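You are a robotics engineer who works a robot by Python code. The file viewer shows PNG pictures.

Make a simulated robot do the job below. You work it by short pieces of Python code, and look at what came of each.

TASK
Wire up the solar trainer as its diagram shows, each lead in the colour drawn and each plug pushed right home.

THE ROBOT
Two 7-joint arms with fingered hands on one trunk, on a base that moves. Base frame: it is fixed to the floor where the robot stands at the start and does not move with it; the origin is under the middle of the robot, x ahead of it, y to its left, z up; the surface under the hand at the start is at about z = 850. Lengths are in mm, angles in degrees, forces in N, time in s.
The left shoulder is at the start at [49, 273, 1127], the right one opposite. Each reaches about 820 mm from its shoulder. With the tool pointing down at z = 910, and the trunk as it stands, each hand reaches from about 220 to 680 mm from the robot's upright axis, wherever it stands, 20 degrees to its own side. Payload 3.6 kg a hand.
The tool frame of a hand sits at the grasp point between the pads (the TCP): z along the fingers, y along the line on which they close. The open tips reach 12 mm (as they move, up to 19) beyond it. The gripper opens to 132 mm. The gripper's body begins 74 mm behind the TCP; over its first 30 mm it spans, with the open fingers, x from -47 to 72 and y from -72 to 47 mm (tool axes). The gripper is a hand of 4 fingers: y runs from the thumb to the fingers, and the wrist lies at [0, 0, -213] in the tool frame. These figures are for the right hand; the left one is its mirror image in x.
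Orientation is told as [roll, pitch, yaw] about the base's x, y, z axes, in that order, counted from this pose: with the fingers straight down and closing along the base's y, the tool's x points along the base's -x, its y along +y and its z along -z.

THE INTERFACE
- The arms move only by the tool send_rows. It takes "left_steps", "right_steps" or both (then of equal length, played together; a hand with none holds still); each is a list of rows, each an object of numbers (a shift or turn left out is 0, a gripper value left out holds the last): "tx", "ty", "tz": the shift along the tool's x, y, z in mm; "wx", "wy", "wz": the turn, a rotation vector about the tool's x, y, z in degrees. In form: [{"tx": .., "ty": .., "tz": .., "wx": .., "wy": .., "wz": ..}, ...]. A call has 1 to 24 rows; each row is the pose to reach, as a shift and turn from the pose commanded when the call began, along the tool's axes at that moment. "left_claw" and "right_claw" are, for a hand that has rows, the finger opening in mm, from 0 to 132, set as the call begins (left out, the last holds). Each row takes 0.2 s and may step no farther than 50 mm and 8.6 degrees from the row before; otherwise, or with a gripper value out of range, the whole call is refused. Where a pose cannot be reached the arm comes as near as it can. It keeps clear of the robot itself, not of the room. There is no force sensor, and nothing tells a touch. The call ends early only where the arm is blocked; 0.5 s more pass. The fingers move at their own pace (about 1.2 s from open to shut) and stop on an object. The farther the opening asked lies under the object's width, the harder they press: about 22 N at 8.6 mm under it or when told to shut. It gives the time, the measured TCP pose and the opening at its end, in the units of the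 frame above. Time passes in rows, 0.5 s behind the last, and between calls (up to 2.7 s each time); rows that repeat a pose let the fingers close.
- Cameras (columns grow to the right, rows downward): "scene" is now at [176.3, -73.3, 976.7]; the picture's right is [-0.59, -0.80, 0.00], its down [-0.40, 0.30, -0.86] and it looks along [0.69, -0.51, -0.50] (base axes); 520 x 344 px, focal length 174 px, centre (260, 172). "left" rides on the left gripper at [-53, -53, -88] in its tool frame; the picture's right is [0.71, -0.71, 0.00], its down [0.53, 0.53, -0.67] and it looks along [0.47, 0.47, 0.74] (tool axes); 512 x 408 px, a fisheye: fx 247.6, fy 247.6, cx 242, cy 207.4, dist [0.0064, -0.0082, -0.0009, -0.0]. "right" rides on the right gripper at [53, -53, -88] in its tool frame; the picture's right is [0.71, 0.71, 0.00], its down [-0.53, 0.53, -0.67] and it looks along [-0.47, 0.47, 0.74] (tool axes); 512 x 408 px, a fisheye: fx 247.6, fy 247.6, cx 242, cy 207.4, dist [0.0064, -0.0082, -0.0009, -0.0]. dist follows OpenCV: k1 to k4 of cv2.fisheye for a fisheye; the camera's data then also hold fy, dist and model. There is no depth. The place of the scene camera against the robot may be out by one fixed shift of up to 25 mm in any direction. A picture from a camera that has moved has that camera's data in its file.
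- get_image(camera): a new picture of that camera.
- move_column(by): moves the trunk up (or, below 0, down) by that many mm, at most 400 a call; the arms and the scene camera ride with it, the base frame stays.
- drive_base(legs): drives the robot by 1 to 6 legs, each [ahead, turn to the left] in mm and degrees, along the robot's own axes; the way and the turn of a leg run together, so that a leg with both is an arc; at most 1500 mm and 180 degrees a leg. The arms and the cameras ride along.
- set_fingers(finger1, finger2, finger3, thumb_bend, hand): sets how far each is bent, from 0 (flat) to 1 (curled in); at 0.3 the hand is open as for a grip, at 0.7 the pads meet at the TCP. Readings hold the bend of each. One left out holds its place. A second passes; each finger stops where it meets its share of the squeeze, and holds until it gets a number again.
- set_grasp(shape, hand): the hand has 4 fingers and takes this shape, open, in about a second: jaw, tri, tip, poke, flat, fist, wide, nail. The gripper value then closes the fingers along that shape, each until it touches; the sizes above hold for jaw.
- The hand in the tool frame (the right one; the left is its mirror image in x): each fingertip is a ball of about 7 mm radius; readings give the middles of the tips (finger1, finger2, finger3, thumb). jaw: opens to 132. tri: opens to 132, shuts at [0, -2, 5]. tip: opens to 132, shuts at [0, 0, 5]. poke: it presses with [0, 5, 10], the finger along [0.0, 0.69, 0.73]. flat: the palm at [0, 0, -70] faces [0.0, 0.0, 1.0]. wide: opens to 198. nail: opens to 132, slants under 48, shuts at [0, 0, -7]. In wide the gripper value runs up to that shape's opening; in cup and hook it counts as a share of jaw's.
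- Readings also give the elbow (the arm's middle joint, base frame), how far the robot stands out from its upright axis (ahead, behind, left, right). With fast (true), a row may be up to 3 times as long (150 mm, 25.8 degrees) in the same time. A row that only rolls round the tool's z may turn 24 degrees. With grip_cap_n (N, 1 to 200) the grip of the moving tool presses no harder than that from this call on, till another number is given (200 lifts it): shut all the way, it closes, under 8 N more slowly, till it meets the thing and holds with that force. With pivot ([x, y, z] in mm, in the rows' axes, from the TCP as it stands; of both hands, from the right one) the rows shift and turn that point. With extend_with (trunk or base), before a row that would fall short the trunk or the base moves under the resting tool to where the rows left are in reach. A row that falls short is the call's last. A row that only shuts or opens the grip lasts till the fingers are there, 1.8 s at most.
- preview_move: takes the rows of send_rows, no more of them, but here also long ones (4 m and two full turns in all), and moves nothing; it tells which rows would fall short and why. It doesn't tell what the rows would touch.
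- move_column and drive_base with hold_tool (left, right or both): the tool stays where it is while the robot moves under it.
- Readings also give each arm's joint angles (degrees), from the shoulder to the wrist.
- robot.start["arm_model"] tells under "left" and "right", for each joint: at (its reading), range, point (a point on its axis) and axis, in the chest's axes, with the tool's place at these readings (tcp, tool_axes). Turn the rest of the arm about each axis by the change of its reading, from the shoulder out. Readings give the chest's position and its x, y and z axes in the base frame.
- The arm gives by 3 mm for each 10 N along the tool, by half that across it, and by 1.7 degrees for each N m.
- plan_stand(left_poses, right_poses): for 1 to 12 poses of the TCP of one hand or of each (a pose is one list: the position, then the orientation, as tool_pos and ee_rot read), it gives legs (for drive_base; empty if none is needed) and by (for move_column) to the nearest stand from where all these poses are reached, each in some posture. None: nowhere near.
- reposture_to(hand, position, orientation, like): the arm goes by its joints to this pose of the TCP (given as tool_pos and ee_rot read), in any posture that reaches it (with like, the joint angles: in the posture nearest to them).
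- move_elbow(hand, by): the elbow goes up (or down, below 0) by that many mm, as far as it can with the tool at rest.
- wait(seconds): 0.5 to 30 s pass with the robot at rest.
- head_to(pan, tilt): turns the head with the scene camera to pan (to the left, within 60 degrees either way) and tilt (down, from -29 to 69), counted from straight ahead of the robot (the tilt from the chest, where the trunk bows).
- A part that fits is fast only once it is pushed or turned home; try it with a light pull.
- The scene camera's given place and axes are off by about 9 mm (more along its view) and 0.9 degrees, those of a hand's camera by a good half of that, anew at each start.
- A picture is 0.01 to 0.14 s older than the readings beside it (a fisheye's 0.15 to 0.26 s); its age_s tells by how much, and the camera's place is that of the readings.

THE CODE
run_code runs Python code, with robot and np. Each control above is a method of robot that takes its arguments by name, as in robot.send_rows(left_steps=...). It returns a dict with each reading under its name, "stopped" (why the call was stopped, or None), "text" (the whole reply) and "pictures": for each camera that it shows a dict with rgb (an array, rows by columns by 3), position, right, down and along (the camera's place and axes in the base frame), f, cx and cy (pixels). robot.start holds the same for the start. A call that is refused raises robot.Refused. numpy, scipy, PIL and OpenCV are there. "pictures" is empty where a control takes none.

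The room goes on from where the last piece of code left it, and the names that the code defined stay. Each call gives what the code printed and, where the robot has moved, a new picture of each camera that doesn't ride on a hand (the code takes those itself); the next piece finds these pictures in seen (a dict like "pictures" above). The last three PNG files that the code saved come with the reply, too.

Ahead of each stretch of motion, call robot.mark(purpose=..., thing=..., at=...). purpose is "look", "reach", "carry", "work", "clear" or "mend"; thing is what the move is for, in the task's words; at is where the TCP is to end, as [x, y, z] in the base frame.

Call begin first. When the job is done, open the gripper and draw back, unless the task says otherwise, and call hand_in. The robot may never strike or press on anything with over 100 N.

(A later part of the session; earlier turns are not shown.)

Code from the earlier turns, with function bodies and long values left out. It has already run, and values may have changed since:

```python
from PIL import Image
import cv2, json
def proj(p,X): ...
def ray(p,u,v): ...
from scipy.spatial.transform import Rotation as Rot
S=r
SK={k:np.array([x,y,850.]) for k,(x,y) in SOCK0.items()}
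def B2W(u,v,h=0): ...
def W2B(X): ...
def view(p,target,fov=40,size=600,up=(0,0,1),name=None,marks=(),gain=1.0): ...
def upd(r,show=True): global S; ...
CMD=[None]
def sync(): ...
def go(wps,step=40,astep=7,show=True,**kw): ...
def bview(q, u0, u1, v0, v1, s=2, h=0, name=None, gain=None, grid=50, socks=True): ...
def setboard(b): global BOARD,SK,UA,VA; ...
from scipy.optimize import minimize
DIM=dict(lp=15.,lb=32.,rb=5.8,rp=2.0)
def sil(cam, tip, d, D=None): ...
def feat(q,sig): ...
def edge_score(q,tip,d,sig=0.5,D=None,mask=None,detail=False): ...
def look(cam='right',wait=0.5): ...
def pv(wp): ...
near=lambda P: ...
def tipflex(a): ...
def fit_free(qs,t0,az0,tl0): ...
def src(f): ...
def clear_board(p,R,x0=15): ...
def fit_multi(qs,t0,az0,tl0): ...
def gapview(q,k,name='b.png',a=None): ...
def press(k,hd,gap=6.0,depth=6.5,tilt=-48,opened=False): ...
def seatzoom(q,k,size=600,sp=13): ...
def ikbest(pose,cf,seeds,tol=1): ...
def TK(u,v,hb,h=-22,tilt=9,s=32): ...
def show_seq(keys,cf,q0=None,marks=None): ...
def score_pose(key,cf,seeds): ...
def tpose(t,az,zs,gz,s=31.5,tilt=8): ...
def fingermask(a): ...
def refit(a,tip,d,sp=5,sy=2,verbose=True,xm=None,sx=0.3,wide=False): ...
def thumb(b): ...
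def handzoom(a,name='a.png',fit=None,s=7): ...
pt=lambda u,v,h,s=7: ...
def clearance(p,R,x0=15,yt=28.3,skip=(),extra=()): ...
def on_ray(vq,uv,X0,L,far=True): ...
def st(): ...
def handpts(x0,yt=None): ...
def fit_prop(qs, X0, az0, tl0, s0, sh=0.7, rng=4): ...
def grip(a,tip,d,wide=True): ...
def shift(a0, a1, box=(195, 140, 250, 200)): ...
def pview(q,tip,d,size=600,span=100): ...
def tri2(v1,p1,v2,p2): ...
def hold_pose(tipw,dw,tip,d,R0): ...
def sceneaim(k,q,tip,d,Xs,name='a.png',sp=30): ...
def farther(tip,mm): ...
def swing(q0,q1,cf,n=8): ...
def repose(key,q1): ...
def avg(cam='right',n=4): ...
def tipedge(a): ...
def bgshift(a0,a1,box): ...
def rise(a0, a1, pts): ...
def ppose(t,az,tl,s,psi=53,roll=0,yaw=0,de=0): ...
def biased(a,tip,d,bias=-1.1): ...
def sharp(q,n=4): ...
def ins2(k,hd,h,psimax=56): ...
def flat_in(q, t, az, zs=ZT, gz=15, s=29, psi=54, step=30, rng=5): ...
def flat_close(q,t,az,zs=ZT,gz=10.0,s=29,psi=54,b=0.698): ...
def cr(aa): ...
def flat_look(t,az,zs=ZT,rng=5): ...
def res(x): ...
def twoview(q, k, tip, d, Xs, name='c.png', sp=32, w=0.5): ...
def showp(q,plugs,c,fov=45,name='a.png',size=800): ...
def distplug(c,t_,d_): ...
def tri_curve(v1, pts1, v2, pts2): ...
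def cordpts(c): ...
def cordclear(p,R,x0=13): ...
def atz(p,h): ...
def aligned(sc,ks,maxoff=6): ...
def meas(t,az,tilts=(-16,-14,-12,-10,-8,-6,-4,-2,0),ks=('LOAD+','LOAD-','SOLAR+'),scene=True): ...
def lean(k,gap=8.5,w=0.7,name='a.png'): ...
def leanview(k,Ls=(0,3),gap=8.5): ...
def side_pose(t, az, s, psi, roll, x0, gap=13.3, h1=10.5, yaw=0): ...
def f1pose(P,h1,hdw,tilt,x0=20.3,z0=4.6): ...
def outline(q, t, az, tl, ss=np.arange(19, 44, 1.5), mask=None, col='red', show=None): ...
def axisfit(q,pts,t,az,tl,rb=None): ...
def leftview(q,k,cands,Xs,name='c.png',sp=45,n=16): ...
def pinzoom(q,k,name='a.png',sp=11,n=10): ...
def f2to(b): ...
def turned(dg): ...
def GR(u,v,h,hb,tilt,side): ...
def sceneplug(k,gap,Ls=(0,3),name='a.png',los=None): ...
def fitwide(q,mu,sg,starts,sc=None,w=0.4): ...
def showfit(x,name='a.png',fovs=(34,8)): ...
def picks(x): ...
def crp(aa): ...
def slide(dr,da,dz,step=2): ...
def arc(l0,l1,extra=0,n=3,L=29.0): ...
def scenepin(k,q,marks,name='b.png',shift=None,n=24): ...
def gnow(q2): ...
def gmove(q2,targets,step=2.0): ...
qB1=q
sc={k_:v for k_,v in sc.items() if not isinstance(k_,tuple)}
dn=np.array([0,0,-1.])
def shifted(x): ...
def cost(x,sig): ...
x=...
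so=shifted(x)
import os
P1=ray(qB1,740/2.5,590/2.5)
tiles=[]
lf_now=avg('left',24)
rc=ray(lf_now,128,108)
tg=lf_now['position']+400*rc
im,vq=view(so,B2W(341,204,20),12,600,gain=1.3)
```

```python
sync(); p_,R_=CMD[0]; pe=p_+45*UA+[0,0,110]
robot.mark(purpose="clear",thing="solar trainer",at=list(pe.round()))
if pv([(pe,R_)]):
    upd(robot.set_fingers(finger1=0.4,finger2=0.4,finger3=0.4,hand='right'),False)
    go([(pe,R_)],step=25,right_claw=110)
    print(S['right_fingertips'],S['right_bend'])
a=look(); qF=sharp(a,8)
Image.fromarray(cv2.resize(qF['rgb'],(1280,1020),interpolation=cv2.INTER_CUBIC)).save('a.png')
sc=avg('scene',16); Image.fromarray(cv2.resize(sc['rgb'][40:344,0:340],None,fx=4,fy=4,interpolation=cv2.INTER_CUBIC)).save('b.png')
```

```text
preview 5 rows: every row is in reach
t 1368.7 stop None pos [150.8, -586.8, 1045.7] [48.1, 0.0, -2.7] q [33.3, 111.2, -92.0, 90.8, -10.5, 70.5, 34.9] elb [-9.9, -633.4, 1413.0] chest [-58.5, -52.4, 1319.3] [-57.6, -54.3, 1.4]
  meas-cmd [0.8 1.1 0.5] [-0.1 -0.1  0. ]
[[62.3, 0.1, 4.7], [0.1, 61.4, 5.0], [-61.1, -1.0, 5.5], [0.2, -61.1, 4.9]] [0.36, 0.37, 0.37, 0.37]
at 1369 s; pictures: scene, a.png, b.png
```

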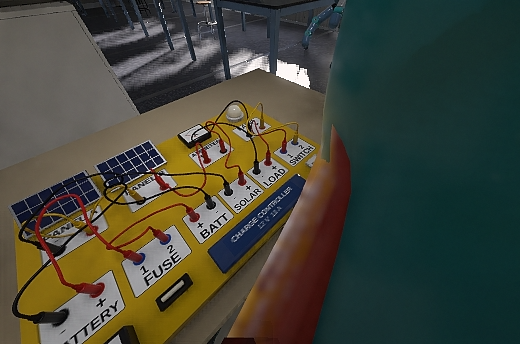

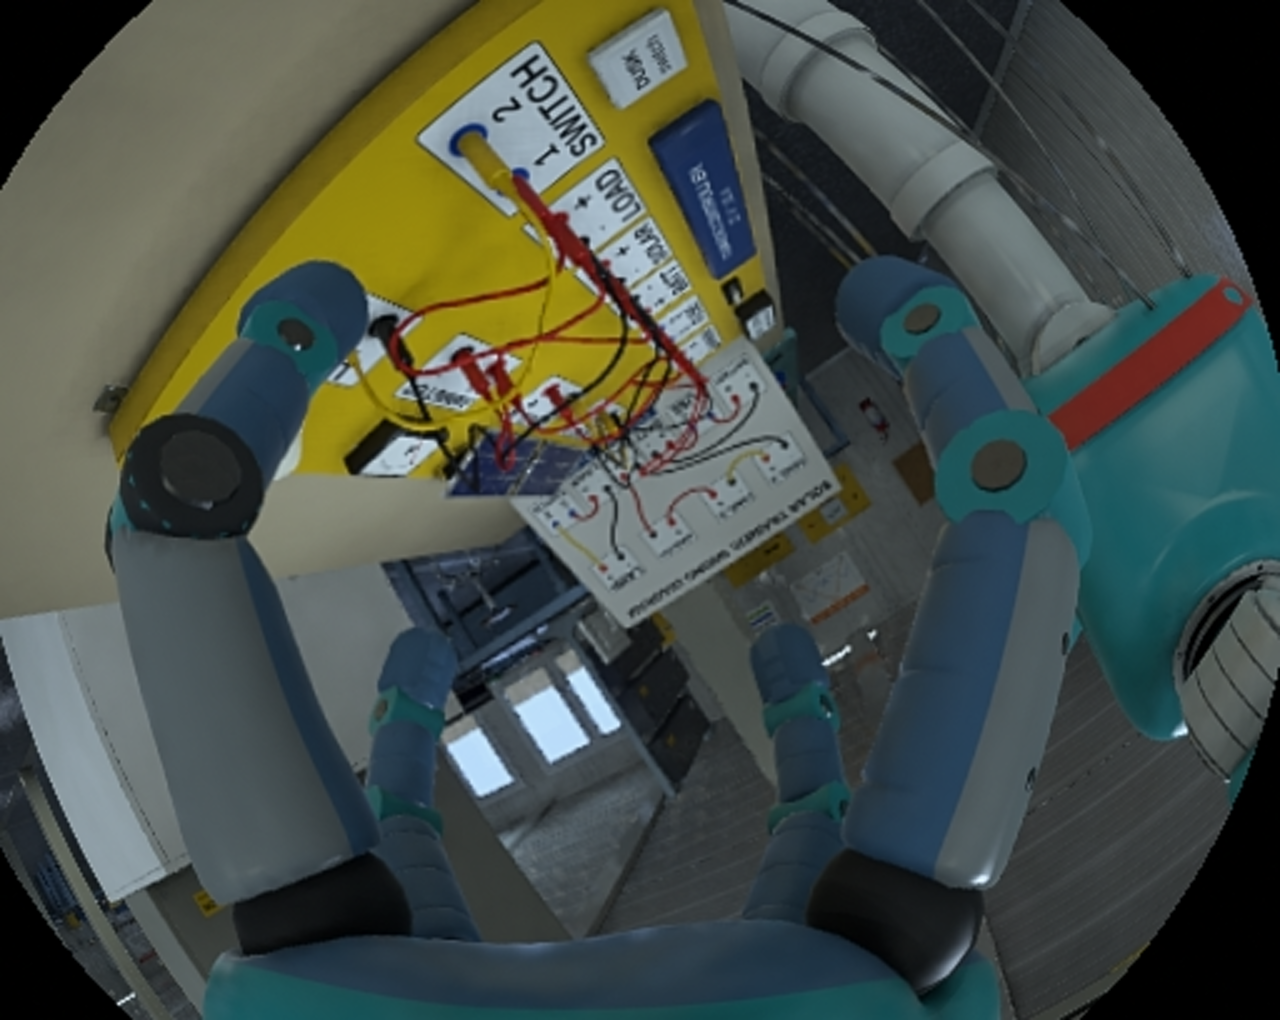

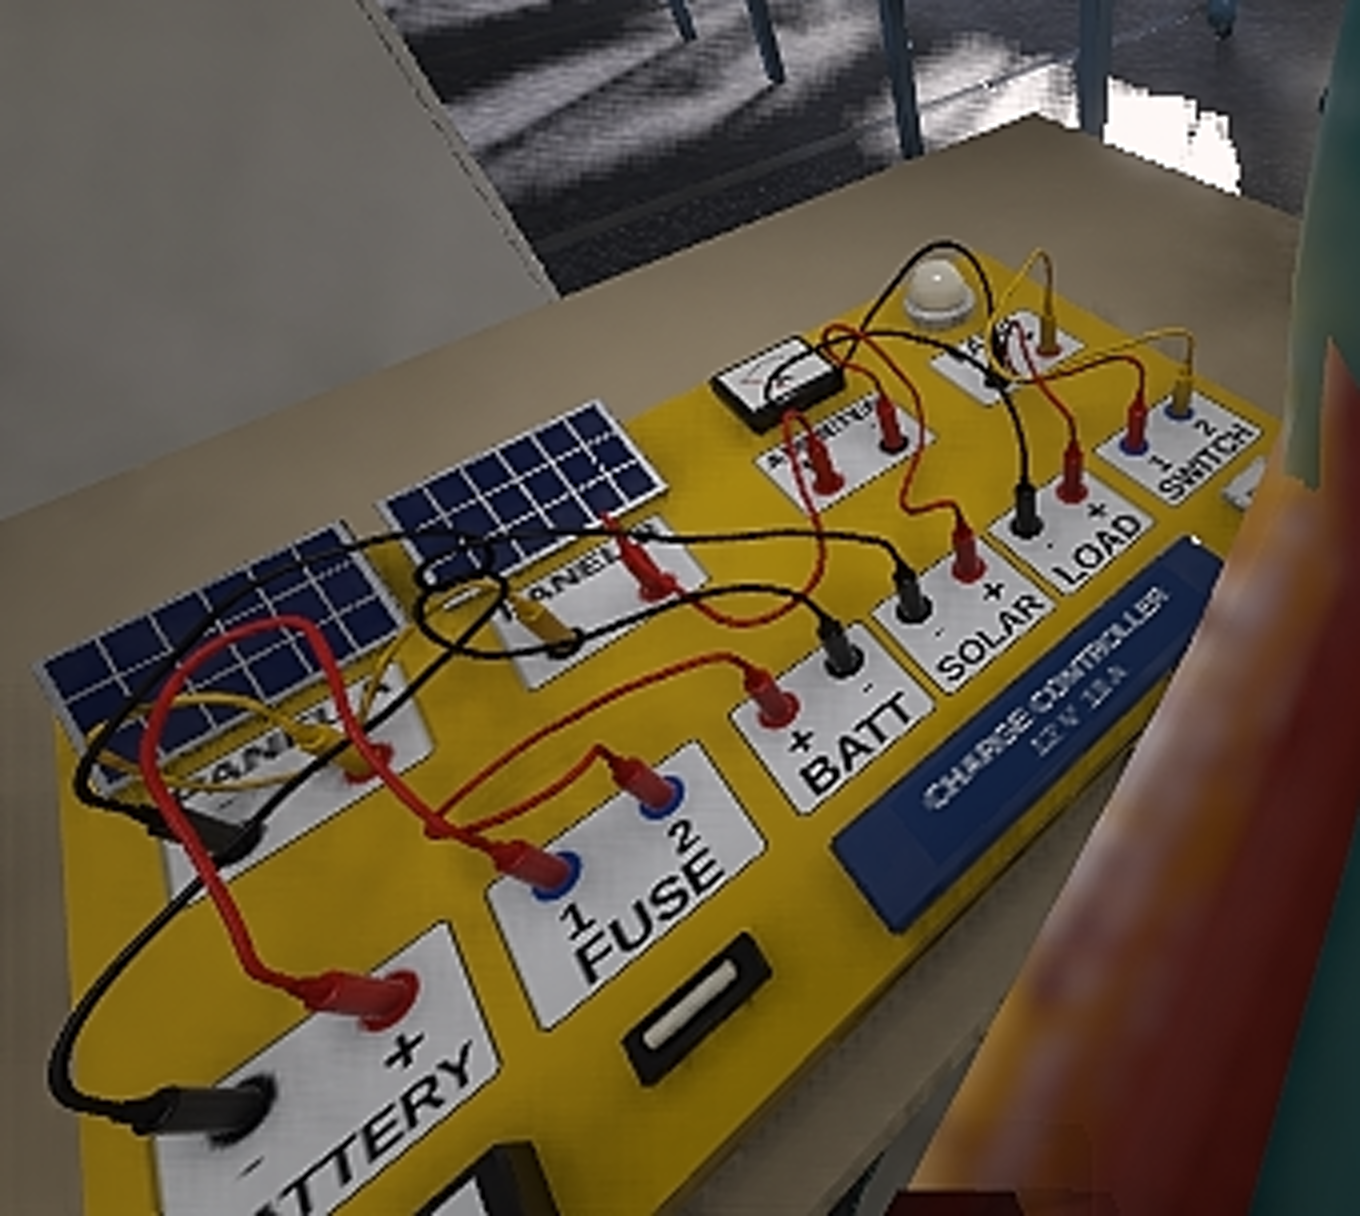

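Request:
hand_in()

```text
Handed in.
```

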